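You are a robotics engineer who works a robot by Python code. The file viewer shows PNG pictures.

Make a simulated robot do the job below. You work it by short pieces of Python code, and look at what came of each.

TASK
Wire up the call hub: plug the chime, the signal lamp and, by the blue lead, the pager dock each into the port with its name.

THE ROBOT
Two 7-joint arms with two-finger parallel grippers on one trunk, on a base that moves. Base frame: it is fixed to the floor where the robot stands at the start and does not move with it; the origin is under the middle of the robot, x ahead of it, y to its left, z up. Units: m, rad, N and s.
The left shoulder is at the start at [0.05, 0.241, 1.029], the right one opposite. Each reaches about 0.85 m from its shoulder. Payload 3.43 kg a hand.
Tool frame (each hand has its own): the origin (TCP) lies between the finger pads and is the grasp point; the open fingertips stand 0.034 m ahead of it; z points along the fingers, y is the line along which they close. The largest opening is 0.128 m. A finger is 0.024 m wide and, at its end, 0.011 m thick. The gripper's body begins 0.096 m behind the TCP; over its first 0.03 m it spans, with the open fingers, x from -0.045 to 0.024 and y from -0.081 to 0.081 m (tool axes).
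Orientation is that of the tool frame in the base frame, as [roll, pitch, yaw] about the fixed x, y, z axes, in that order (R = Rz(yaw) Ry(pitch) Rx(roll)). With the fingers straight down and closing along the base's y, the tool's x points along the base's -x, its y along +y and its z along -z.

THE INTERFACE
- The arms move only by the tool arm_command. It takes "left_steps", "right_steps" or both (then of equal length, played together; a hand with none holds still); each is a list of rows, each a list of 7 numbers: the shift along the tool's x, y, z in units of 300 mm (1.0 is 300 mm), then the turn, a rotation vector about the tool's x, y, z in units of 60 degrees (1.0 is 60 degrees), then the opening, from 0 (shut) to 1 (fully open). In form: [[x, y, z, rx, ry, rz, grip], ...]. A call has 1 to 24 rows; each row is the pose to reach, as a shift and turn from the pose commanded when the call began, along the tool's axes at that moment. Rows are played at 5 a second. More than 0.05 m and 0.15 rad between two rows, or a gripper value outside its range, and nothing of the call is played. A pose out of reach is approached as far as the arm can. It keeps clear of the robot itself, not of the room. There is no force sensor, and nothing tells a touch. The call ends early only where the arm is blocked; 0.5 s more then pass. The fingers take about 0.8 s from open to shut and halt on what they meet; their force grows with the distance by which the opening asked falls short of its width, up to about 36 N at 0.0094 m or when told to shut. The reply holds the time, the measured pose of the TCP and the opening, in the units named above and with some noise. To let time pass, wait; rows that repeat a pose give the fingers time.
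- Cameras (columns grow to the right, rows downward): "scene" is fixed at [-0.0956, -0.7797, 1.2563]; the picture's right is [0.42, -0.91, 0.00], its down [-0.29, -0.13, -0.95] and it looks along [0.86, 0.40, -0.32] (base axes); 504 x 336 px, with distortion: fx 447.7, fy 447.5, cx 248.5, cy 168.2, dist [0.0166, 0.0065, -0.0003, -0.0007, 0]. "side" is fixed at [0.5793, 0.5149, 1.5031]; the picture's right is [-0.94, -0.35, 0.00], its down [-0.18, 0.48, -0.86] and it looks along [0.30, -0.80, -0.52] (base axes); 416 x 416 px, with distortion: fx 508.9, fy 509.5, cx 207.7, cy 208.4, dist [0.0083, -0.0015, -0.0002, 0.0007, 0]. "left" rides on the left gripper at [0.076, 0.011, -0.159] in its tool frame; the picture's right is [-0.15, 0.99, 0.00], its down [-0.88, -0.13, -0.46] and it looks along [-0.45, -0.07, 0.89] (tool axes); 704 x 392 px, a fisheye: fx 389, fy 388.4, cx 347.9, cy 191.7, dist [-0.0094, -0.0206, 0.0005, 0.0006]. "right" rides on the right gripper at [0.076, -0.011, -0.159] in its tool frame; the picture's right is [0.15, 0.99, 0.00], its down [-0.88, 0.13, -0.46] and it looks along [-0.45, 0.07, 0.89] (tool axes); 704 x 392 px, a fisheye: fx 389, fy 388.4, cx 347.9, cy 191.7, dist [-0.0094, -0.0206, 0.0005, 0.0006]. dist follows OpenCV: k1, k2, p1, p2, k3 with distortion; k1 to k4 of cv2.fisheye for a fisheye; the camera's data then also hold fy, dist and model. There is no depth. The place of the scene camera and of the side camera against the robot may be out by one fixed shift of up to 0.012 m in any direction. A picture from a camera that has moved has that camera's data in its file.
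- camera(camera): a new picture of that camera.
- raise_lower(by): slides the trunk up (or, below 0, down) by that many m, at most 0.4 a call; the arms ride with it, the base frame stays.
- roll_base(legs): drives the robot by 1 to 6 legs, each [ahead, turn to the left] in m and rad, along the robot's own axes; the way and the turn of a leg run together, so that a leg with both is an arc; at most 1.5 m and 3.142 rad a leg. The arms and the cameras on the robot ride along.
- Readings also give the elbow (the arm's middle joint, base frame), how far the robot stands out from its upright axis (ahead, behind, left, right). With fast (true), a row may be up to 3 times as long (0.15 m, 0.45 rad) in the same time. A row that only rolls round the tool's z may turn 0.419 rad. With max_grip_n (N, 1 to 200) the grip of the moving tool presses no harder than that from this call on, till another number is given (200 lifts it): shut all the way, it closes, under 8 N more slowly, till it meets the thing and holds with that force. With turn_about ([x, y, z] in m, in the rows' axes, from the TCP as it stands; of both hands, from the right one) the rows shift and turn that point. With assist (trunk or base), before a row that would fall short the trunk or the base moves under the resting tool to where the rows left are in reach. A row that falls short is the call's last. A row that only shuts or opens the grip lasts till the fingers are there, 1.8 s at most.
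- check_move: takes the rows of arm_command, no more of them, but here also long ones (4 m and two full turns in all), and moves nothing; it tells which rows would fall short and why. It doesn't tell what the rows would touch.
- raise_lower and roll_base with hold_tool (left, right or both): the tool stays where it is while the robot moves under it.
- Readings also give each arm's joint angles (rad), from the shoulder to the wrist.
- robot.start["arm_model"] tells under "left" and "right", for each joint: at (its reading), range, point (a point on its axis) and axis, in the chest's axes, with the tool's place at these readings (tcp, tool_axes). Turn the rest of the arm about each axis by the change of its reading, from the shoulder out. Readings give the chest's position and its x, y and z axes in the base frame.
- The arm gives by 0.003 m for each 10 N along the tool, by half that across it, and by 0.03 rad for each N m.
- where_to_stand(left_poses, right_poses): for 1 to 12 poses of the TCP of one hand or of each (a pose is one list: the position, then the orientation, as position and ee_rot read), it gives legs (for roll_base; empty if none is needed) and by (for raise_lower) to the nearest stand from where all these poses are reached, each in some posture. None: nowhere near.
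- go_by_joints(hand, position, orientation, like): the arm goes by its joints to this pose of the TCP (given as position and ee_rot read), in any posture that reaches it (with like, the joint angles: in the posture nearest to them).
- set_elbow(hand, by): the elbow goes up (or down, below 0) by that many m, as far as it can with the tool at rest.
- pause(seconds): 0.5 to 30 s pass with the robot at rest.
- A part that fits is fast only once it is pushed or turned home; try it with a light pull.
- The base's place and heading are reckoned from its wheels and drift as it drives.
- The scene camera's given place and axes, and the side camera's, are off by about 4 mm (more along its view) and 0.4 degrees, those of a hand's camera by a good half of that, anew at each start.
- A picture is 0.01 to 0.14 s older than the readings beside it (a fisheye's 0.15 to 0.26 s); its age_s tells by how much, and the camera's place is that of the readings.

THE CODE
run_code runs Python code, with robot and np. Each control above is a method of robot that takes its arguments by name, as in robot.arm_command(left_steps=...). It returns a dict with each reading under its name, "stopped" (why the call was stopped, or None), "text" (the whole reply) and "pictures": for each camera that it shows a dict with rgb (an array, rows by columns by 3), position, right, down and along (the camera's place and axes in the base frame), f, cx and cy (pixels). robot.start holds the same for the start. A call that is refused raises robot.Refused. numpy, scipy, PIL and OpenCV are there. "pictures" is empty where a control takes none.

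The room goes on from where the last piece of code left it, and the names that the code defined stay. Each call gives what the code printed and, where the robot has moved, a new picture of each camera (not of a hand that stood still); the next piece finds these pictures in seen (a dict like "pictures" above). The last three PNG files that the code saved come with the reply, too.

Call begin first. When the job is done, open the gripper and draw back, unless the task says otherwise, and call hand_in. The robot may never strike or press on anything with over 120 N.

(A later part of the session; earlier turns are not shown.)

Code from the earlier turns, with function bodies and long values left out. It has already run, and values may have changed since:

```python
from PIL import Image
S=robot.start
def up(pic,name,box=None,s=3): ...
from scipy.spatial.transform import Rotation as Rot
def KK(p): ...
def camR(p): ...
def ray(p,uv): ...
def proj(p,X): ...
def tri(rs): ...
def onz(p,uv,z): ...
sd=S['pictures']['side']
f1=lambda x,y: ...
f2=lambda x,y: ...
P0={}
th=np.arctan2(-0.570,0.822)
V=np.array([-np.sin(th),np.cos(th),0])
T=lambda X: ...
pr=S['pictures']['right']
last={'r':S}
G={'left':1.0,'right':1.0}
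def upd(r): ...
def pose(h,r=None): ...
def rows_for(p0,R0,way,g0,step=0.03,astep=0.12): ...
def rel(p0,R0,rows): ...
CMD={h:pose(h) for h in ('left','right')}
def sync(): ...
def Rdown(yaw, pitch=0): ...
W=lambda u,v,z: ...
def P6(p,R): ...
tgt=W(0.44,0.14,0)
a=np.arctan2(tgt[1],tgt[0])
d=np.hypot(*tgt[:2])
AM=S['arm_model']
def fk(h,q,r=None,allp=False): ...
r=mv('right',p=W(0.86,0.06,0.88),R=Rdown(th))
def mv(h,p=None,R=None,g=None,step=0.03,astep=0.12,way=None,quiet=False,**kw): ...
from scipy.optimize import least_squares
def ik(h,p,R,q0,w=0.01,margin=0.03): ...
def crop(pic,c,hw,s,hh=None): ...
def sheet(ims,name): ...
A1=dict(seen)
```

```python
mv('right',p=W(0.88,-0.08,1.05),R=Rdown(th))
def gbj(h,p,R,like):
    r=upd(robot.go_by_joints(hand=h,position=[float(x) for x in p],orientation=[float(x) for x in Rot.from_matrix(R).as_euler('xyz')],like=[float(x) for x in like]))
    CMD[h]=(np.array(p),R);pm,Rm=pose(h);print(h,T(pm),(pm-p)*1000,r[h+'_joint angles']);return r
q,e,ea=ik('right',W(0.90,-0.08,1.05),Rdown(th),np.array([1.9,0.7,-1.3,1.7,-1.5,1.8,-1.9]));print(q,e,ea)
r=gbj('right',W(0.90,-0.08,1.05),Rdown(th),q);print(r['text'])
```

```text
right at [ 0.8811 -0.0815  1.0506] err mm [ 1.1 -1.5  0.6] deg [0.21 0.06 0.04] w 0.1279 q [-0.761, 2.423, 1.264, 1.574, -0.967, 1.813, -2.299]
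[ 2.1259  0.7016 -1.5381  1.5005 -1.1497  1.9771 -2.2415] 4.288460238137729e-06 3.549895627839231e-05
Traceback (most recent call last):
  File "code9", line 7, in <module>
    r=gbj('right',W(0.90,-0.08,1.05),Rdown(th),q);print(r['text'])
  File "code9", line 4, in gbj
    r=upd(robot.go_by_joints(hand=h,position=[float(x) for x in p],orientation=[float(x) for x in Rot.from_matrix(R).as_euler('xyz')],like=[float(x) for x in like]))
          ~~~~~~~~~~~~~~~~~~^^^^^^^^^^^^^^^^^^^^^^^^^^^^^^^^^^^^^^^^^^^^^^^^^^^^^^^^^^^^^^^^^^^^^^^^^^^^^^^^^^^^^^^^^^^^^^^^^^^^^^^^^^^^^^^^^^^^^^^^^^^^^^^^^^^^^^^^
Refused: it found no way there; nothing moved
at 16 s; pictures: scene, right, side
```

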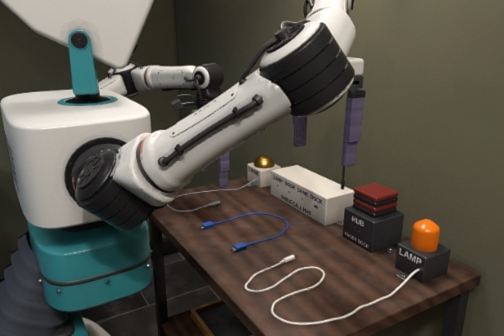

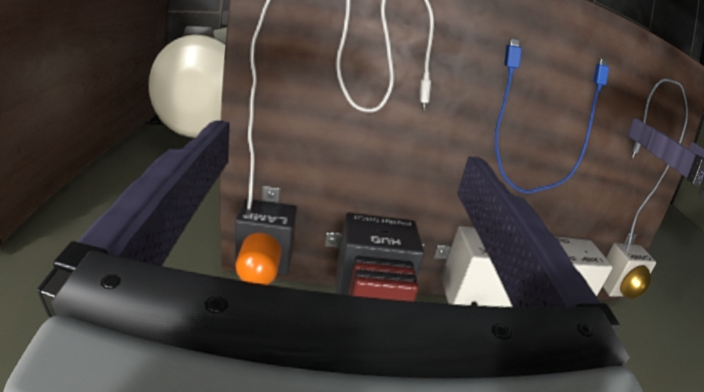

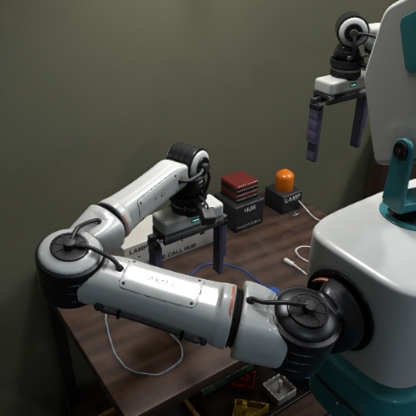

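```python
for uv in ((168,5),(168,40)): print(T(onz(seen['right'],uv,0)))
for uv in ((123,2),(95,50)): print(T(onz(pr,uv,0)))
o,d=ray(sd,(378,128));print(T(o+d*((-0.66-o@V)/(d@V))))
for (u,v,z) in ((0.76,-0.30,0.95),(0.78,-0.33,0.92)):
    q,e,ea=ik('right',W(u,v,z),Rdown(th),np.array([1.5,1.4,-1.3,1.7,-1.5,1.8,-1.9]));print(q,e,ea,T(fk('right',q,allp=True)[2][3]))
    q,e,ea=ik('right',W(u,v,z),Rdown(th),np.array(last['r']['right_joint angles']));print(q,e,ea,T(fk('right',q,allp=True)[2][3]))
```

```text
[ 0.8294 -0.6674  0.    ]
[ 0.9478 -0.6582  0.    ]
[ 0.7945 -0.656   0.    ]
[ 0.9873 -0.657   0.    ]
[ 1.199 -0.66   0.839]
[ 0.5492  1.6642 -0.0575  2.0034 -1.2723  1.9771 -2.6697] 7.753835367160217e-05 0.0004256857688378457 [ 0.5077 -0.4073  1.0619]
[ 0.4054  2.0152 -0.1568  2.0029 -1.083   1.6418 -2.8119] 2.1050037006630623e-05 0.00012081829721304814 [ 0.4717 -0.3799  1.1554]
[ 1.6147  1.5953 -1.1856  1.9196 -1.4169  1.973  -2.7799] 3.080294129529695e-06 2.430859275313808e-05 [ 0.5159 -0.4088  1.0358]
[ 0.3003  2.0434 -0.2273  1.9195 -1.1127  1.5132 -2.9258] 1.8973133253644504e-05 0.00011567404939320485 [ 0.4831 -0.3767  1.1645]
at 16 s; pictures: none, as the robot has not moved
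```

```python
mv('right',p=W(0.80,-0.30,0.94),R=Rdown(th))
q,e,ea=ik('right',W(0.82,-0.28,0.92),Rdown(th),np.array([1.7,1.3,-1.3,1.9,-1.4,1.9,-2.6]));print(q,e,ea)
r=gbj('right',W(0.82,-0.28,0.92),Rdown(th),q);print(r['text'])
```

```text
right at [ 0.8    -0.3019  0.9392] err mm [ 0.  -1.9 -0.8] deg [ 0.38 -0.   -0.07] w 0.1279 q [-0.572, 1.677, 0.995, 1.887, -1.337, 1.934, -2.7]
[ 1.7079  1.419  -1.2959  1.902  -1.4094  1.9504 -2.6185] 4.1731419985976074e-07 1.281209980580003e-06
right [ 0.8203 -0.2804  0.9202] [ 0.0102 -0.4436  0.2   ] [-1.178, 1.735, 1.588, 1.883, -1.375, 1.939, -2.623]
time: 23.7
left_position: [0.8858, -0.2143, 0.8818]
left_ee_rot: [3.141, -0.001, 2.532]
left_gripper_width: 0.1279
left_joint angles: [1.868, 0.813, -1.597, 1.979, -1.307, 1.663, -1.976]
left_elbow: [0.9288, 0.0796, 1.0849]
right_position: [0.5143, -0.6978, 0.9202]
right_ee_rot: [3.142, -0.005, 2.536]
right_gripper_width: 0.1279
right_joint angles: [-1.178, 1.735, 1.588, 1.883, -1.375, 1.939, -2.623]
right_elbow: [0.2386, -0.6539, 1.0454]
trunk travel left (down, up): [-0.194, 0.207]
robot x, y, heading: [0.4529, -0.1411, -0.597]
stands out: [0.446, 0.28, 0.512, 0.603]
chest position: [0.4508, -0.1399, 1.0184]
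chest axes: [[0.8252, -0.5649, -0.0006], [0.5649, 0.8252, 0.0], [0.0005, -0.0004, 1.0]]
at 24 s; pictures: scene, right, side
```

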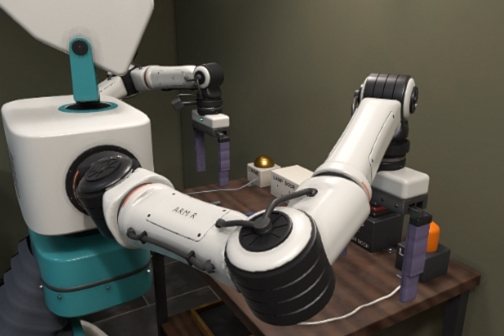

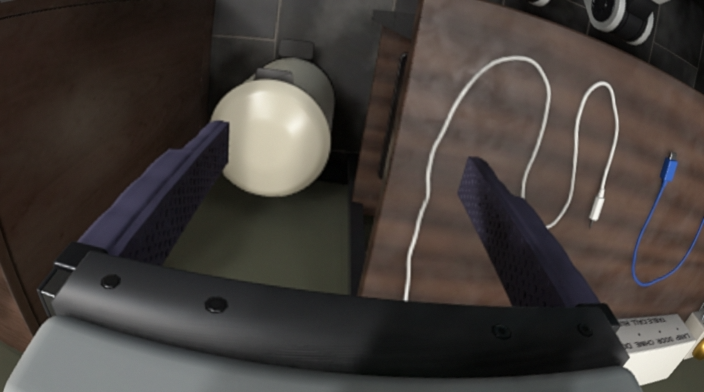

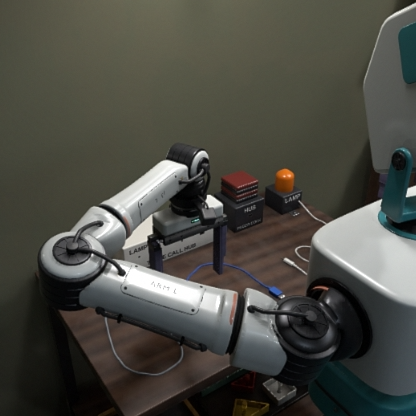

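```python
q1=np.array([0.3,1.571,0.25,1.8,-1.33,1.85,-2.6]);p,R=fk('right',q1);print(T(p),Rot.from_matrix(R).as_euler('xyz'))
r=gbj('right',p,R,q1)
q2=np.array([1.6,1.3,-1.1,1.8,-1.33,1.85,-2.6]);p,R=fk('right',q2);print(T(p),Rot.from_matrix(R).as_euler('xyz'))
```

```text
[ 0.8236 -0.3204  0.9564] [2.9311 0.1721 2.2894]
right [ 0.8236 -0.3215  0.9568] [-0.6363 -0.8371  0.359 ] [-0.707, 1.576, 1.265, 1.791, -1.325, 1.859, -2.597]
[ 0.8682 -0.2279  0.9384] [2.9511 0.1251 2.563 ]
at 27 s; pictures: scene, right, side
```

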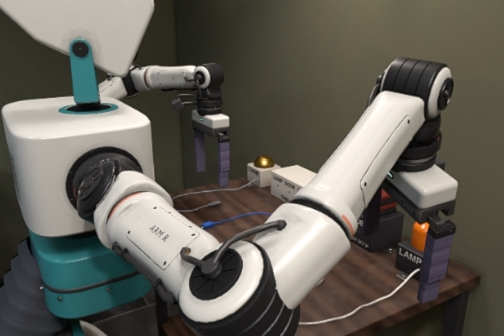

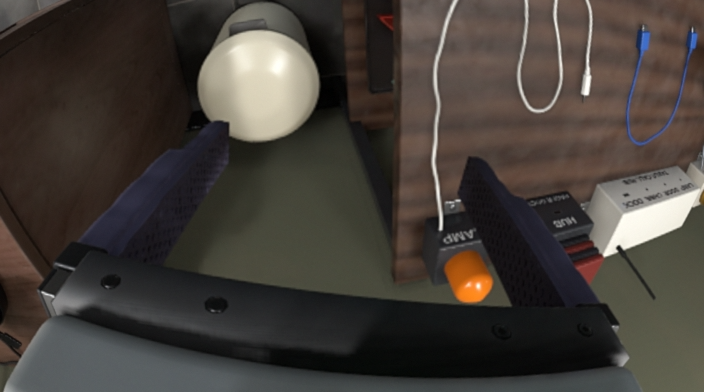

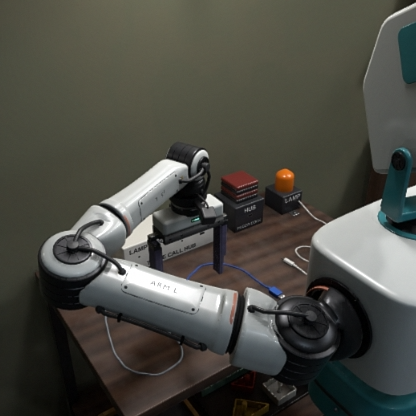

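```python
q2=np.array([1.0,1.2,-0.75,1.8,-1.5,1.95,-2.6]);p,R=fk('right',q2);print(T(p),Rot.from_matrix(R).as_euler('xyz'))
if p[2]>0.86: r=gbj('right',p,R,q2)
```

```text
[ 0.8409 -0.2307  0.8188] [ 3.0013 -0.1497  2.5767]
at 27 s; pictures: none, as the robot has not moved
```

```python
q2=np.array([1.2,1.25,-0.6,1.7,-1.45,1.8,-2.5]);p,R=fk('right',q2);print(T(p),Rot.from_matrix(R).as_euler('xyz'))
if p[2]>0.88: r=gbj('right',p,R,q2)
```

```text
[ 0.9125 -0.2472  0.9505] [2.7827 0.2312 2.3066]
right [ 0.9126 -0.2457  0.9504] [ 0.8805  1.211  -0.09  ] [-0.768, 1.806, 1.131, 1.688, -1.175, 1.508, -2.574]
at 31 s; pictures: scene, right, side
```

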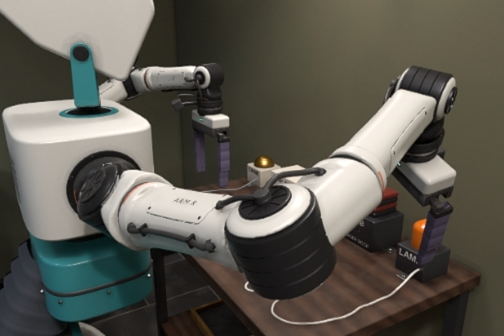

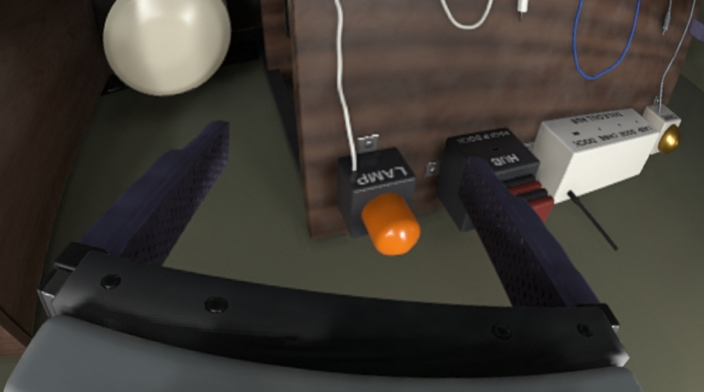

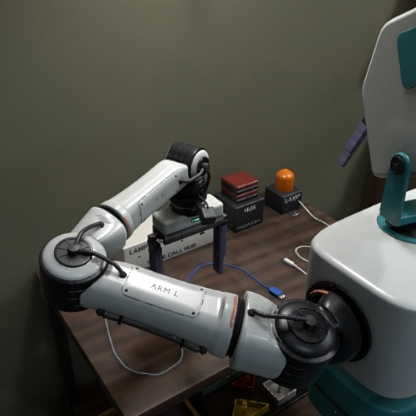

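```python
seq=[[-0.3,1.571,0.85,1.8,-1.33,1.85,-2.6],[-0.2,1.35,0.85,1.8,-1.4,1.85,-2.6],[0.3,1.3,0.3,1.8,-1.4,1.85,-2.6],[0.8,1.25,-0.25,1.8,-1.4,1.85,-2.6],[1.3,1.2,-0.8,1.8,-1.4,1.85,-2.6],[1.75,1.1,-1.3,1.8,-1.4,1.85,-2.5]]
for q in seq:
    p,R=fk('right',np.array(q));print(T(p),Rot.from_matrix(R).as_euler('xyz'))
for q in seq:
    p,R=fk('right',np.array(q))
    if p[2]<0.87: print('low');break
    r=gbj('right',p,R,q)
    if abs(r['right_joint angles'][1]-q[1])>0.2: print('other branch');break
```

```text
[ 0.8253 -0.3215  0.9459] [2.931  0.1727 2.2895]
[ 0.8242 -0.3388  0.9257] [2.7433 0.228  2.1571]
[ 0.8499 -0.29    0.9052] [2.7141 0.1824 2.2857]
[ 0.8733 -0.2368  0.9023] [2.7606 0.1626 2.454 ]
[ 0.8873 -0.2     0.9116] [2.8982 0.1449 2.6089]
[ 0.8961 -0.1761  0.9263] [3.0839 0.1048 2.6402]
right [ 0.8249 -0.3224  0.945 ] [-0.7979 -0.5271 -0.884 ] [-0.515, 1.564, 1.059, 1.805, -1.339, 1.843, -2.602]
right [ 0.8248 -0.3383  0.9277] [ 0.3941 -1.0374 -0.0744] [-0.26, 1.372, 0.89, 1.792, -1.384, 1.829, -2.604]
right [ 0.8495 -0.2898  0.9058] [ 0.052  -0.5864 -0.4346] [0.274, 1.307, 0.316, 1.801, -1.395, 1.836, -2.606]
right [ 0.8717 -0.2361  0.9048] [-0.5455 -0.0857  0.2746] [0.789, 1.25, -0.239, 1.799, -1.401, 1.848, -2.602]
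right [ 0.8871 -0.2     0.9135] [ 0.0827 -0.4501 -0.6603] [1.29, 1.201, -0.798, 1.801, -1.407, 1.847, -2.602]
right [ 0.894  -0.1745  0.9314] [ 0.3556  0.6474 -1.1905] [1.765, 1.103, -1.312, 1.805, -1.395, 1.848, -2.496]
at 40 s; pictures: scene, right, side
```

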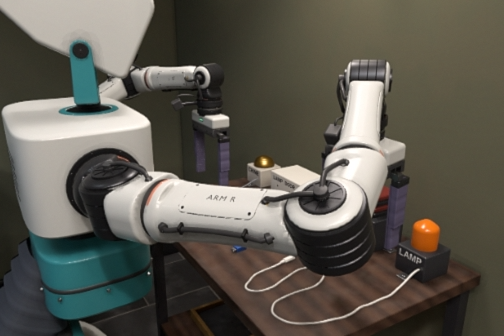

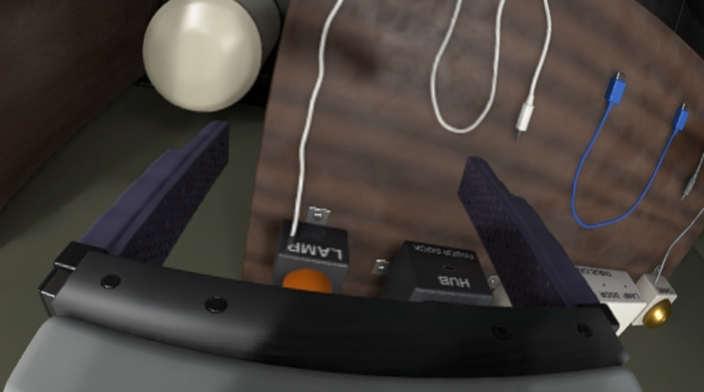

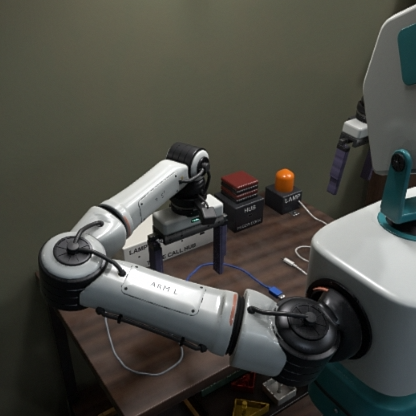

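```python
mv('left',p=W(0.86,0.46,0.90),R=Rdown(th))
mv('right',p=W(0.90,0.0,0.92),R=Rdown(th,0.3))
mv('right',p=W(0.99,0.09,0.84),R=Rdown(th,0.6))
VW={}
def snap(cam,name=None,n=4):
    robot.pause(seconds=0.5)
    rs=[upd(robot.camera(camera=cam)) for i in range(n)]
    pics=[r['pictures'][cam] for r in rs]
    p=dict(pics[-1]);p['f32']=np.mean([x['rgb'].astype(np.float32) for x in pics],0);p['rgb']=np.clip(p['f32']+.5,0,255).astype(np.uint8)
    for k in ('position','right','down','along'): p[k]=np.mean([x[k] for x in pics],0)
    p['cam']=cam
    if 'left_position' in rs[0]:
        for h in ('left','right'):
            p[h+'_p']=np.mean([r[h+'_position'] for r in rs],0);p[h+'_R']=Rot.from_euler('xyz',[r[h+'_ee_rot'] for r in rs]).mean().as_matrix()
    p['spread']=np.std([x['position'] for x in pics],0)
    if name: VW[name]=p
    return p
p=snap('right','r1');print(p['spread'],p.keys())
print(robot.camera(camera='right')['text'])
up(p,'a.png',None,2)
```

```text
left at [0.8598 0.4626 0.9011] err mm [-0.2  2.6  1.1] deg [-0.32  0.   -0.13] w 0.1279 q [1.881, 1.126, -1.541, 1.892, -1.339, 1.817, -2.351]
right at [ 0.9011 -0.0007  0.9183] err mm [ 1.1 -0.7 -1.7] deg [0.14 0.11 0.14] w 0.1279 q [1.806, 0.695, -1.393, 1.979, -1.56, 1.716, -1.857]
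right at [0.992  0.0902 0.8402] err mm [2.  0.2 0.2] deg [-0.22 -0.17 -0.11] w 0.1279 q [1.658, 0.41, -1.592, 1.827, -2.086, 1.485, -1.689]
[0. 0. 0.] dict_keys(['position', 'right', 'down', 'along', 'f', 'cx', 'cy', 'fy', 'dist', 'model', 'age_s', 'rgb', 'f32', 'cam', 'spread'])
taken
at 45 s; pictures: scene, right, left, side, a.png
```

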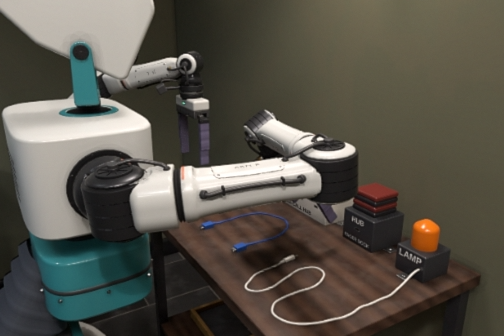

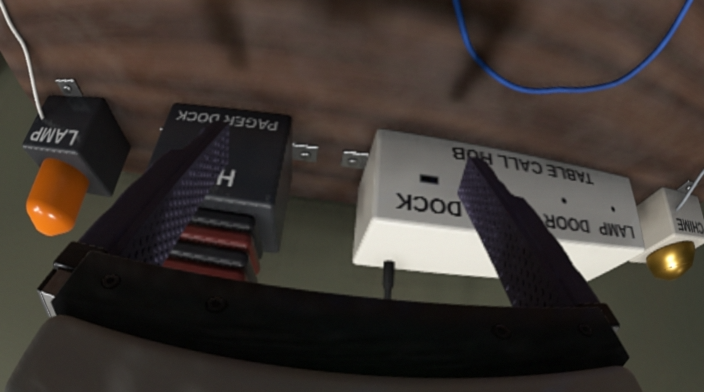

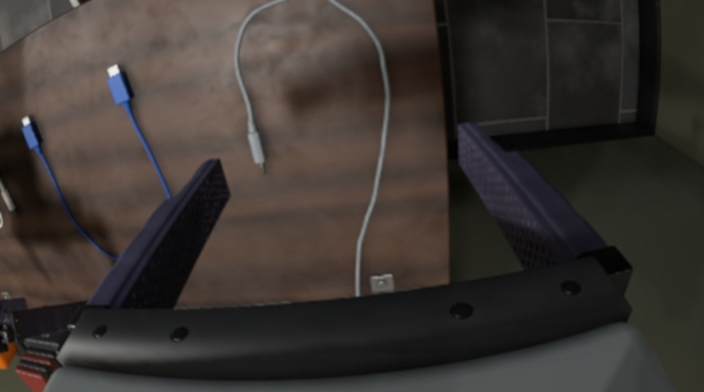

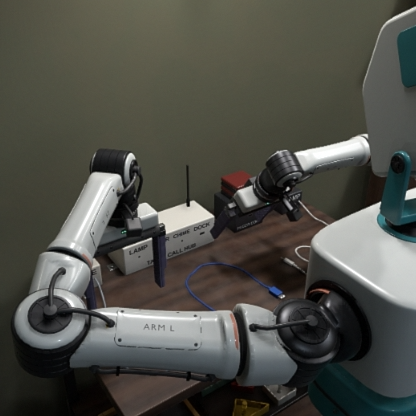

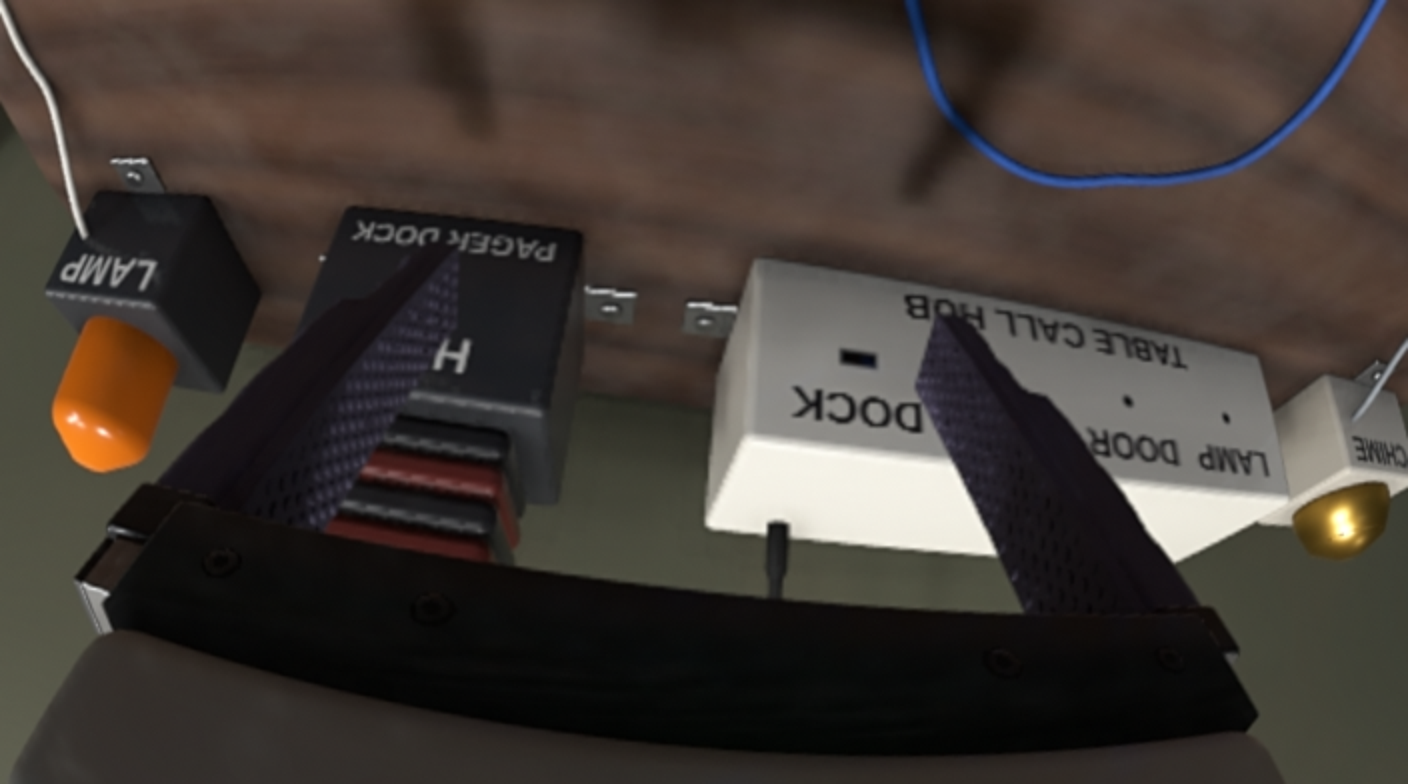

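```python
def snap(cam,name=None,n=3,m=4):
    robot.pause(seconds=0.5)
    rs=[];pics=[]
    for i in range(m):
        rs.append(upd(robot.pause(seconds=0.5)))
        if i>=m-n: pics.append(robot.camera(camera=cam)['pictures'][cam])
    p=dict(pics[-1]);p['f32']=np.mean([x['rgb'].astype(np.float32) for x in pics],0);p['rgb']=np.clip(p['f32']+.5,0,255).astype(np.uint8)
    for k in ('position','right','down','along'): p[k]=np.mean([x[k] for x in pics],0)
    p['cam']=cam;p['rs']=[{k:v for k,v in r.items() if k not in('pictures','text')} for r in rs];p['allpos']=np.array([x['position'] for x in pics])
    for h in ('left','right'):
        p[h+'_p']=np.mean([r[h+'_position'] for r in rs],0);p[h+'_R']=Rot.from_euler('xyz',[r[h+'_ee_rot'] for r in rs]).mean().as_matrix()
    if name: VW[name]=p
    return p
p=snap('right','r1',n=6,m=6);print(p['allpos'])
for r in p['rs']: print(r['right_position'],r['right_ee_rot'],r['left_position'],r['chest position'],r['right_joint angles'])
print(p['right_R'].T@(p['position']-p['right_p']),p['right_R'].T@camR(p))
mv('right',p=W(1.02,0.13,0.81),R=Rdown(th,1.0))
p=snap('right','r2');a=crop(p,proj(p,P0['dock_port'])[0],30,10,20)[0].rotate(180)
mv('right',p=W(1.02,0.0,0.81),R=Rdown(th,1.0))
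p=snap('right','r3');b=crop(p,proj(p,P0['hub_port'])[0],30,10,20)[0].rotate(180).point(lambda x:min(255,x*3))
sheet([a,b],'a.png');up(VW['r2'],'b.png',None,2)
```

```text
[[ 0.7348 -0.4127  0.9279]
 [ 0.7348 -0.4126  0.9279]
 [ 0.7348 -0.4126  0.9279]
 [ 0.7348 -0.4126  0.9279]
 [ 0.7348 -0.4126  0.9279]
 [ 0.7349 -0.4126  0.9279]]
[0.8656, -0.4909, 0.8404] [-3.137, 0.603, 2.537] [0.9699, -0.1099, 0.9009] [0.4498, -0.1405, 1.0108] [1.66, 0.414, -1.592, 1.831, -2.087, 1.484, -1.691]
[0.8656, -0.4908, 0.8404] [-3.137, 0.603, 2.537] [0.9699, -0.1099, 0.9009] [0.4498, -0.1405, 1.0108] [1.66, 0.414, -1.592, 1.831, -2.087, 1.484, -1.691]
[0.8656, -0.4908, 0.8403] [-3.137, 0.603, 2.537] [0.9699, -0.1099, 0.9009] [0.4498, -0.1405, 1.0108] [1.66, 0.414, -1.592, 1.831, -2.087, 1.484, -1.691]
[0.8656, -0.4908, 0.8403] [-3.137, 0.603, 2.537] [0.9699, -0.1099, 0.9009] [0.4498, -0.1405, 1.0108] [1.66, 0.414, -1.592, 1.831, -2.087, 1.484, -1.691]
[0.8656, -0.4908, 0.8404] [-3.137, 0.603, 2.537] [0.9699, -0.1099, 0.901] [0.4498, -0.1405, 1.0108] [1.66, 0.414, -1.592, 1.831, -2.087, 1.484, -1.691]
[0.8656, -0.4908, 0.8404] [-3.137, 0.603, 2.537] [0.9699, -0.1099, 0.9009] [0.4498, -0.1405, 1.0108] [1.66, 0.414, -1.592, 1.831, -2.087, 1.484, -1.691]
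[ 0.0756 -0.0107 -0.1583] [[ 0.1475 -0.8809 -0.4497]
 [ 0.9891  0.1303  0.069 ]
 [-0.0022 -0.4549  0.8905]]
right at [1.0207 0.1292 0.8092] err mm [ 0.7 -0.8 -0.8] deg [-0.08 -0.06  0.09] w 0.1279 q [1.56, 0.279, -1.796, 1.85, -2.655, 1.466, -1.384]
right at [1.0189 0.0014 0.8099] err mm [-1.1  1.4 -0.1] deg [ 0.05 -0.06 -0.05] w 0.1279 q [1.602, 0.7, -1.861, 2.091, -2.724, 1.304, -1.447]
at 57 s; pictures: scene, right, side, a.png, b.png
```

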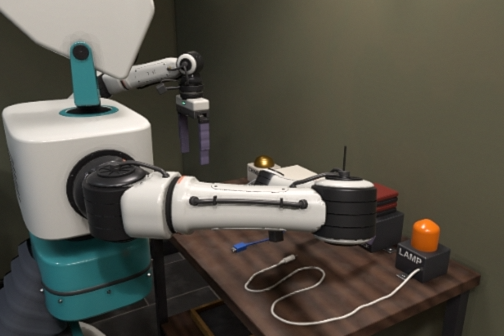

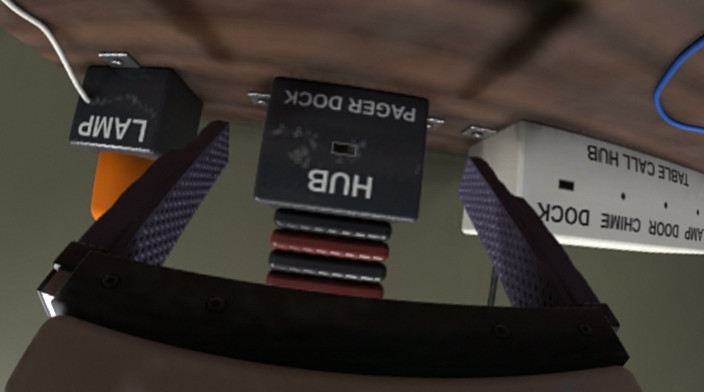

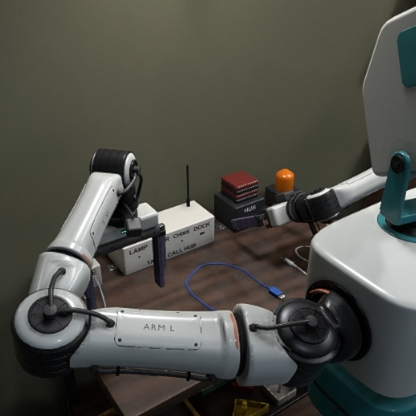

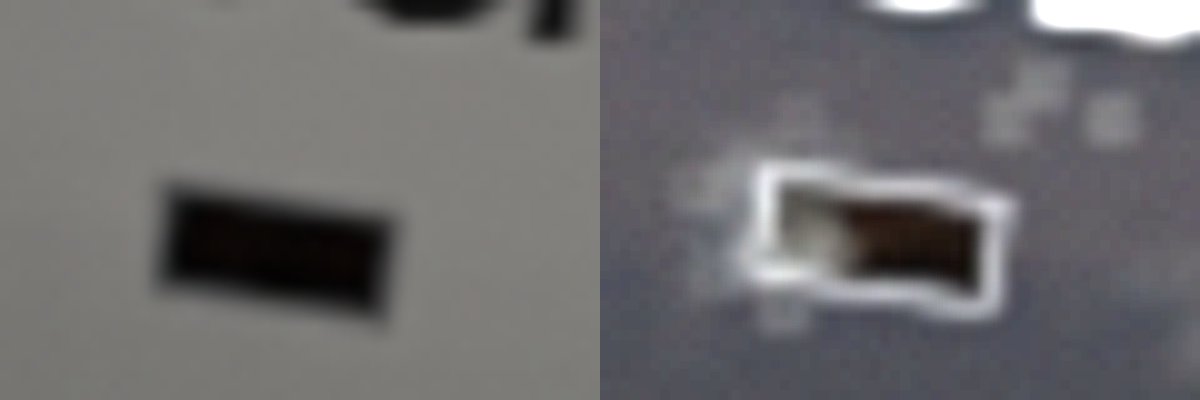

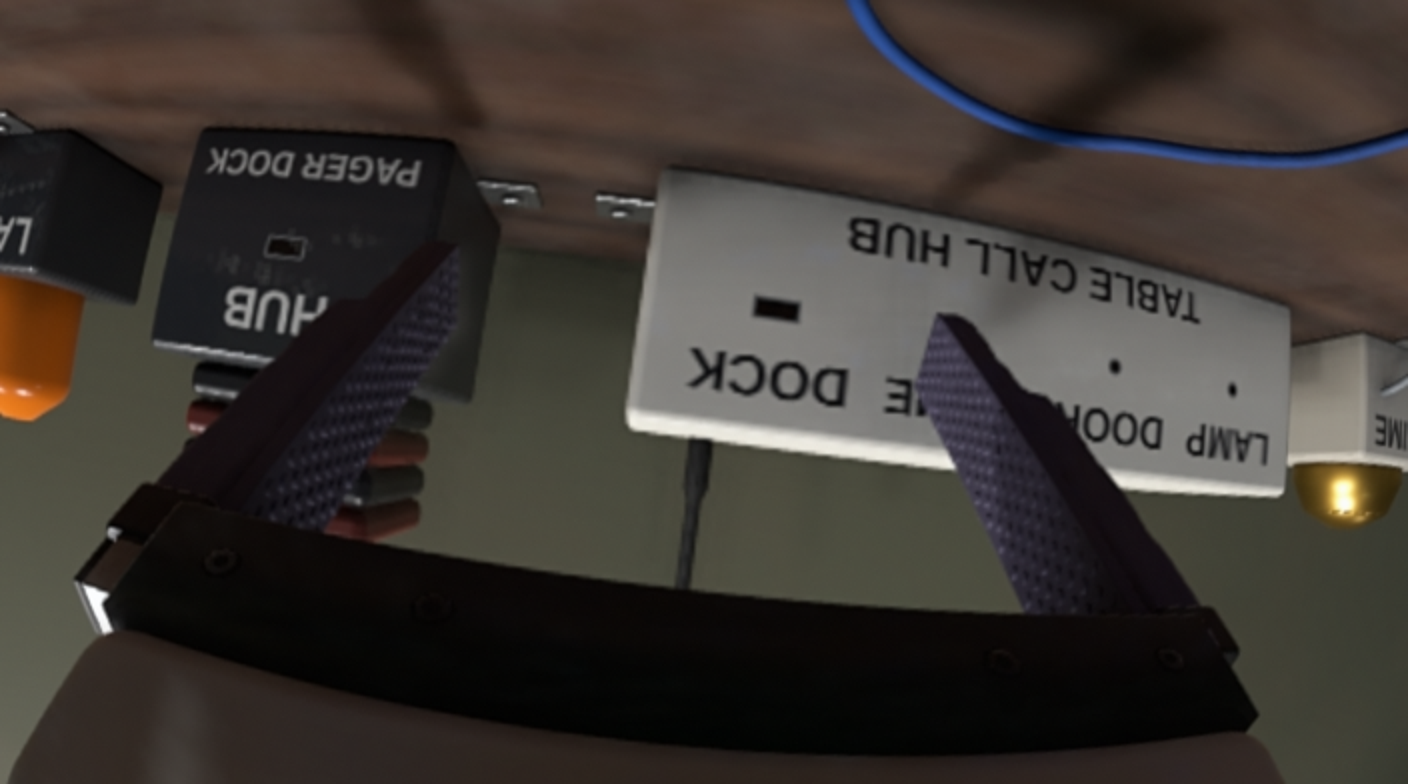

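```python
def snap(cam,name=None,n=3):
    r=upd(robot.pause(seconds=0.6))
    pics=[robot.camera(camera=cam)['pictures'][cam] for i in range(n)]
    p=dict(pics[-1]);p['f32']=np.mean([x['rgb'].astype(np.float32) for x in pics],0);p['rgb']=np.clip(p['f32']+.5,0,255).astype(np.uint8)
    p['cam']=cam;p['r']={k:v for k,v in r.items() if k not in('pictures','text')}
    for h in ('left','right'): p[h+'_p'],p[h+'_R']=pose(h,r)
    if name: VW[name]=p
    return p
mv('right',p=W(0.97,0.10,0.82),R=Rdown(th+0.9,0.9));snap('right','r4')
mv('right',p=W(1.0,0.2,0.84),R=Rdown(th+0.3,0.7));snap('right','r5')
mv('right',p=W(0.98,0.12,0.89),R=Rdown(th+0.2,0.15));snap('right','r6')
mv('right',p=W(0.92,-0.10,0.90),R=Rdown(th+0.5,0.4));snap('right','r7')
mv('left',p=W(0.97,0.36,0.86),R=Rdown(th-0.5,0.6));snap('left','l1')
mv('left',p=W(1.01,0.27,0.82),R=Rdown(th,0.9));snap('left','l2')
mv('left',p=W(1.01,0.18,0.84),R=Rdown(th+0.1,0.5));snap('left','l3')
mv('left',p=W(1.03,0.24,0.85),R=Rdown(th,0.0));snap('left','l4')
o=Image.new('RGB',(1408,1568))
for i,k in enumerate(['r4','r5','r6','r7','l1','l2','l3','l4']): o.paste(Image.fromarray(VW[k]['rgb']),((i%2)*704,(i//2)*392))
o.save('a.png')
```

```text
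right at [0.9691 0.0981 0.8208] err mm [-0.9 -1.9  0.8] deg [-0.04 -0.04 -0.25] w 0.1279 q [1.93, 0.742, -2.147, 2.019, -2.143, 0.365, -2.313]
right at [0.9995 0.2005 0.8413] err mm [-0.5  0.5  1.3] deg [-0.08  0.03 -0.19] w 0.1279 q [1.885, 0.161, -1.88, 1.689, -2.007, 1.089, -1.71]
right at [0.9814 0.1201 0.8905] err mm [1.4 0.1 0.5] deg [0.29 0.18 0.15] w 0.1279 q [1.923, 0.216, -1.724, 1.325, -1.332, 1.485, -2.25]
right at [ 0.9168 -0.0986  0.9011] err mm [-3.2  1.4  1.1] deg [0.02 0.14 0.25] w 0.1279 q [1.993, 1.124, -1.707, 2.037, -1.461, 1.342, -2.71]
left at [0.9698 0.3607 0.8627] err mm [-0.2  0.7  2.7] deg [-0.05 -0.04  0.02] w 0.1279 q [1.681, 1.093, -1.548, 2.016, -1.733, 1.114, -2.67]
left at [1.0107 0.2707 0.8231] err mm [0.7 0.7 3.1] deg [ 0.02 -0.23  0.3 ] w 0.1279 q [1.534, 0.663, -1.669, 2.063, -2.562, 1.381, -1.604]
left at [1.0082 0.1786 0.8428] err mm [-1.8 -1.4  2.8] deg [ 0.1  -0.22 -0.09] w 0.1279 q [1.62, 0.281, -1.51, 1.602, -2.016, 1.564, -1.742]
left at [1.0298 0.2398 0.852 ] err mm [-0.2 -0.2  2. ] deg [-0.21  0.23 -0.07] w 0.1279 q [1.641, 0.213, -1.408, 0.991, -1.606, 1.758, -2.368]
at 75 s; pictures: scene, right, left, side, a.png
```

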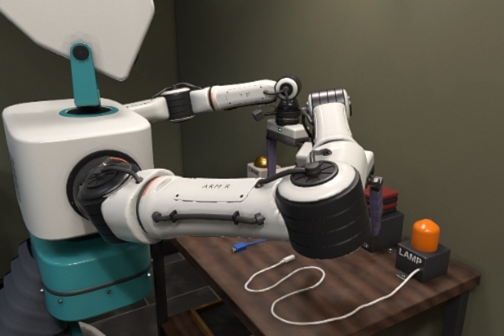

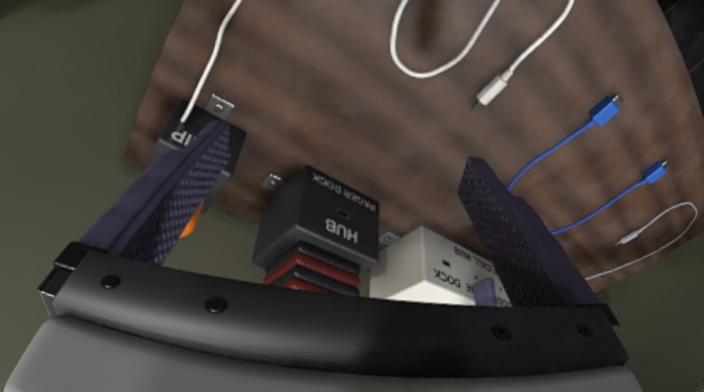

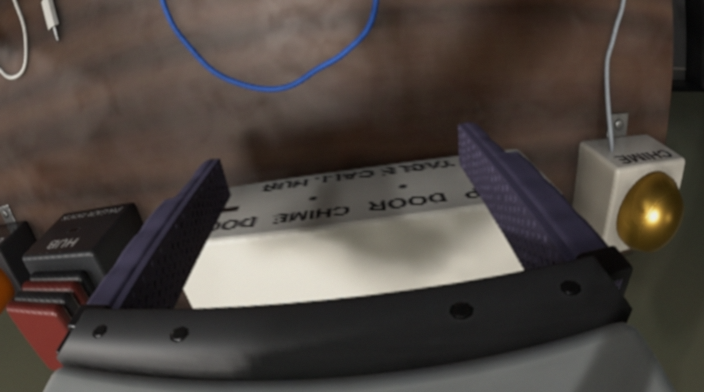

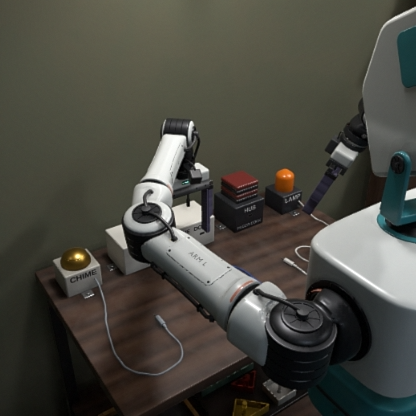

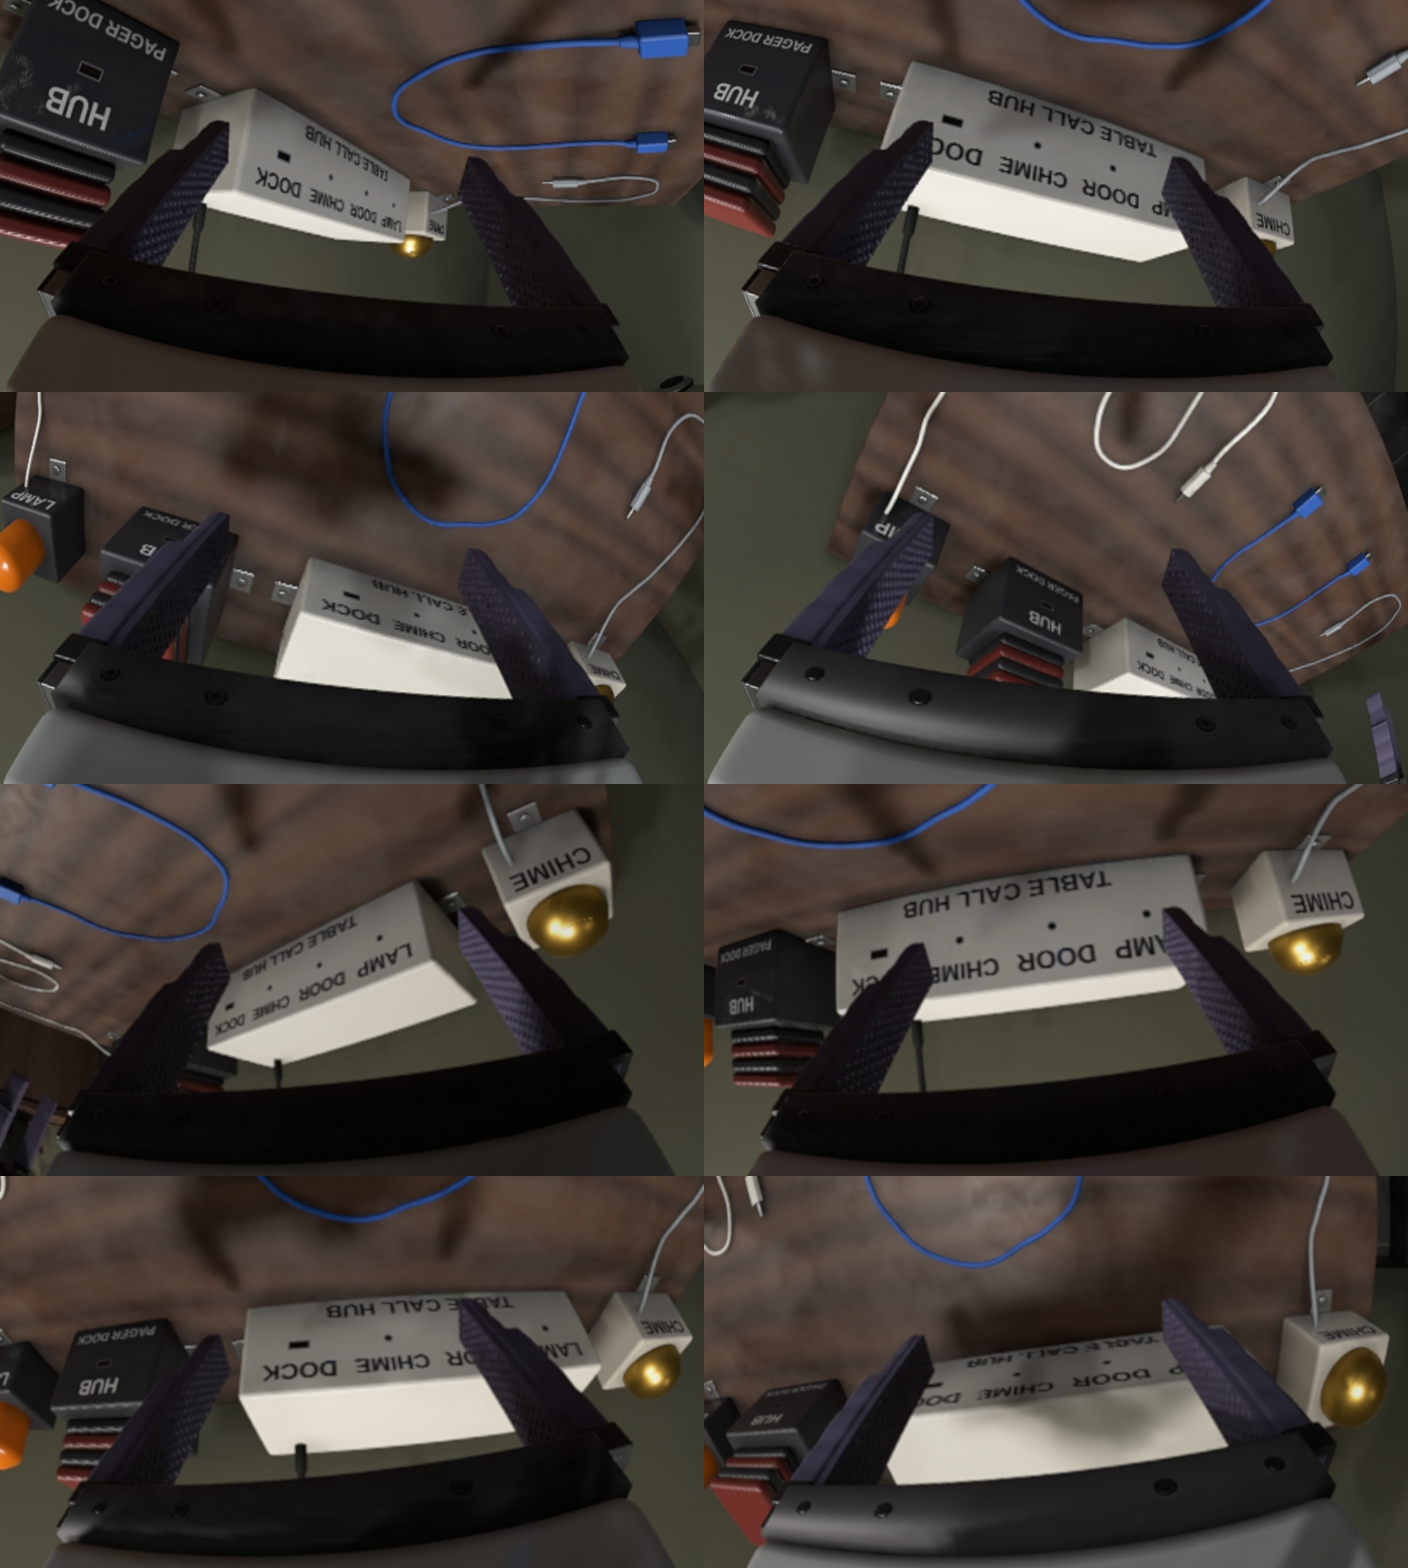

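```python
def gray(p): return p['f32'].mean(2) if 'f32' in p else p['rgb'].astype(np.float32).mean(2)
def blob(p,uv,hw=5,hh=None,it=3):
    g=gray(p);hh=hh or hw;c=np.array(uv,float)
    for _ in range(it):
        x0,y0=int(round(c[0])),int(round(c[1]));w=g[y0-hh:y0+hh+1,x0-hw:x0+hw+1]
        bg=np.median(np.r_[w[0],w[-1],w[:,0],w[:,-1]]);d=np.clip(bg-w-0.15*(bg-w.min()),0,None)
        yy,xx=np.mgrid[-hh:hh+1,-hw:hw+1];c=np.array([x0+(d*xx).sum()/d.sum(),y0+(d*yy).sum()/d.sum()])
    return c
G0={'r1':dict(dock=(429,179),door=(564,200),lamp=(613,209)),'r2':dict(dock=(388,154),door=(557,183),lamp=(616,194),hub=(143,123)),
'r3':dict(dock=(566,185),chime=(623,196),door=(666,205),hub=(344,149)),'r4':dict(dock=(284,157),chime=(331,177),door=(367,193),lamp=(394,205),hub=(91,72)),
'r5':dict(dock=(248,121),chime=(333,145),door=(409,168),hub=(44,69)),'r6':dict(dock=(352,204),chime=(417,223),door=(474,239)),'r7':dict(dock=(446,263),chime=(476,278),hub=(344,214)),
'l1':dict(dock=(229,222),chime=(270,204),door=(319,181),lamp=(380,154)),'l2':dict(dock=(175,170),chime=(256,156),door=(348,142),lamp=(442,130)),
'l3':dict(dock=(299,168),chime=(388,161),lamp=(545,152),hub=(104,188)),'l4':dict(chime=(313,198),door=(403,186))}
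OB=[]
for k,d in G0.items():
    for n,uv in d.items():
        if n=='hub': continue
        c=blob(VW[k],uv,*((15,9) if n=='dock' and k not in('l1','r7','r4','r3','r6') else (10,7) if n=='dock' else (4,4)));OB.append((k,n,c))
names=['lamp','door','chime','dock']
for cam in 'rl':
    for n in names:
        X,e=tri([ray(VW[k],c) for k,m,c in OB if m==n and k[0]==cam]);print(cam,n,T(X),(e*1000).round(1))
def corr(p,x):
    q=dict(p);Rc=camR(p);q['position']=p['position']+Rc@x[:3];R2=Rc@Rot.from_rotvec(x[3:6]).as_matrix()
    q['right'],q['down'],q['along']=R2.T;return q
def res(x):
    X=dict(zip(names,x[:12].reshape(4,3)));cc={'r':x[12:18],'l':x[18:24]};out=[]
    for k,n,c in OB: out+=list((proj(corr(VW[k],cc[k[0]]),X[n])[0]-c)/0.8)
    for c in cc.values(): out+=list(c[:3]/0.002)+list(c[3:]/0.004)
    return np.array(out)
x0=np.r_[P0['lamp_port'],P0['door'],P0['chime_port'],P0['dock_port'],np.zeros(12)]
s=least_squares(res,x0,x_scale=1e-3)
for n,X in zip(names,s.x[:12].reshape(4,3)): print(n,T(X))
print(s.x[12:18],s.x[18:24])
for (k,n,c),e in zip(OB,s.fun[:2*len(OB)].reshape(-1,2)*0.8): print(k,n,c.round(1),e.round(2))
```

```text
r lamp [1.0668 0.3317 0.7827] [1.7 1.  1.8]
r door [1.0685 0.2739 0.7824] [0.7 1.2 0.7 2.2 0.9 0.9]
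r chime [1.0696 0.2145 0.7816] [1.3 2.  0.8 0.5 2.1]
r dock [1.0698 0.1543 0.7817] [0.5 0.8 1.2 1.9 0.7 0.4 2.1]
l lamp [1.0701 0.3287 0.7833] [1.3 0.5 0.9]
l door [1.0695 0.2684 0.7831] [1.1 0.9 0.3]
l chime [1.0695 0.2084 0.7837] [1.7 0.5 1.1 0.3]
l dock [1.0682 0.1485 0.7842] [2.1 0.5 1.7]
lamp [1.07   0.3323 0.7814]
door [1.0693 0.2718 0.7818]
chime [1.0694 0.2118 0.782 ]
dock [1.0694 0.1516 0.7819]
[-0.002  -0.0007 -0.0001 -0.0004 -0.0013 -0.0016] [ 0.0029 -0.0034 -0.0001 -0.0044  0.0013 -0.0008]
r1 dock [428.8 178.7] [-0.57 -0.15]
r1 door [563.5 200. ] [-0.22 -0.42]
r1 lamp [612.5 208.5] [-0.37 -0.42]
r2 dock [387.9 154.2] [0.74 1.23]
r2 door [557.1 182.9] [1.26 0.74]
r2 lamp [615.8 194.5] [1.15 0.32]
r3 dock [565.8 184.7] [-1.56  0.41]
r3 chime [622.7 195.8] [-1.31  0.41]
r3 door [665.3 204.8] [-0.97  0.03]
r4 dock [283.5 156. ] [-1.39  0.42]
r4 chime [330.5 176.9] [-1.15  0.75]
r4 door [366.1 192.8] [-1.05  0.69]
r4 lamp [393.2 205. ] [-1.25  0.63]
r5 dock [247.9 120.6] [ 0.5  -0.88]
r5 chime [333.1 145. ] [ 0.55 -0.94]
r5 door [408.5 167.9] [ 0.58 -1.32]
r6 dock [351.6 203.3] [-0.38 -0.72]
r6 chime [416.4 222.7] [ 0.42 -0.52]
r6 door [473.9 239.4] [ 0.34 -0.55]
r7 dock [445.1 263. ] [2.39 0.07]
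r7 chime [474.9 276.9] [2.17 0.29]
l1 dock [228.6 221.7] [0.52 0.9 ]
l1 chime [269.4 203.4] [-0.34  0.73]
l1 door [319.  180.6] [-0.69  0.65]
l1 lamp [379.2 153.6] [-0.13  0.59]
l2 dock [174.7 169.6] [ 0.43 -0.81]
l2 chime [255.1 155.7] [ 0.32 -0.56]
l2 door [347.5 141.6] [ 0.03 -0.55]
l2 lamp [442.2 129.3] [ 0.39 -0.48]
l3 dock [298.6 168.4] [ 0.06 -1.07]
l3 chime [387.9 161.5] [-0.15 -0.8 ]
l3 lamp [544.9 151.9] [-0.53 -0.29]
l4 chime [313.1 198. ] [0.07 0.98]
l4 door [402.2 186. ] [0.17 1.09]
at 75 s; pictures: none, as the robot has not moved
```

```python
CC={'right':s.x[12:18].copy(),'left':s.x[18:24].copy()}
PORT={n:W(1.0694,v,0.782) for n,v in zip(names,(0.3319,0.2719,0.2119,0.1519))}
cp=lambda p:corr(p,CC[p['cam']])
for k in A1: A1[k]['cam']=k
a=cp(A1['left'])
for n,uv in (('rear',(413-25+195/8-.44,142-40+195/8-.44)),('front',(413-25+228/8-.44,142-40+455/8-.44)),('tip',(413-25+232/8-.44,142-40+552/8-.44))): print(n,T(onz(a,uv,0.7475)))
mv('left',p=W(0.95,0.33,0.87),R=Rdown(th),g=0.3)
mv('left',p=W(0.885,0.38,0.81),R=Rdown(th),g=0.3)
mv('right',p=W(0.90,0.05,0.90),R=Rdown(th+0.9,0.6))
mv('right',p=W(0.88,0.26,0.82),R=Rdown(th+1.3,0.8))
pL=snap('left','g1');pR=snap('right','g2')
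up(pL,'a.png',None,2);up(pR,'b.png',None,2)
```

```text
rear [0.8715 0.3801 0.7475]
front [0.8999 0.3812 0.7475]
tip [0.911  0.3808 0.7475]
left at [0.9492 0.3306 0.8718] err mm [-0.8  0.6  1.8] deg [ 0.09 -0.11  0.04] w 0.039 q [1.663, 0.634, -1.405, 1.553, -1.499, 1.792, -2.211]
left at [0.8855 0.3815 0.812 ] err mm [0.5 1.5 2. ] deg [0.09 0.   0.04] w 0.039 q [1.545, 0.911, -1.424, 1.899, -1.546, 1.696, -2.157]
right at [0.8979 0.0503 0.8999] err mm [-2.1  0.3 -0.1] deg [-0.31 -0.03  0.08] w 0.1279 q [1.909, 0.909, -1.658, 2.142, -1.515, 1.049, -2.758]
right at [0.8783 0.2628 0.8182] err mm [-1.7  2.8 -1.8] deg [-0.01 -0.02 -0.14] w 0.1279 q [1.62, 0.386, -1.714, 1.901, -1.822, 0.667, -2.786]
at 82 s; pictures: scene, right, left, side, a.png, b.png
```

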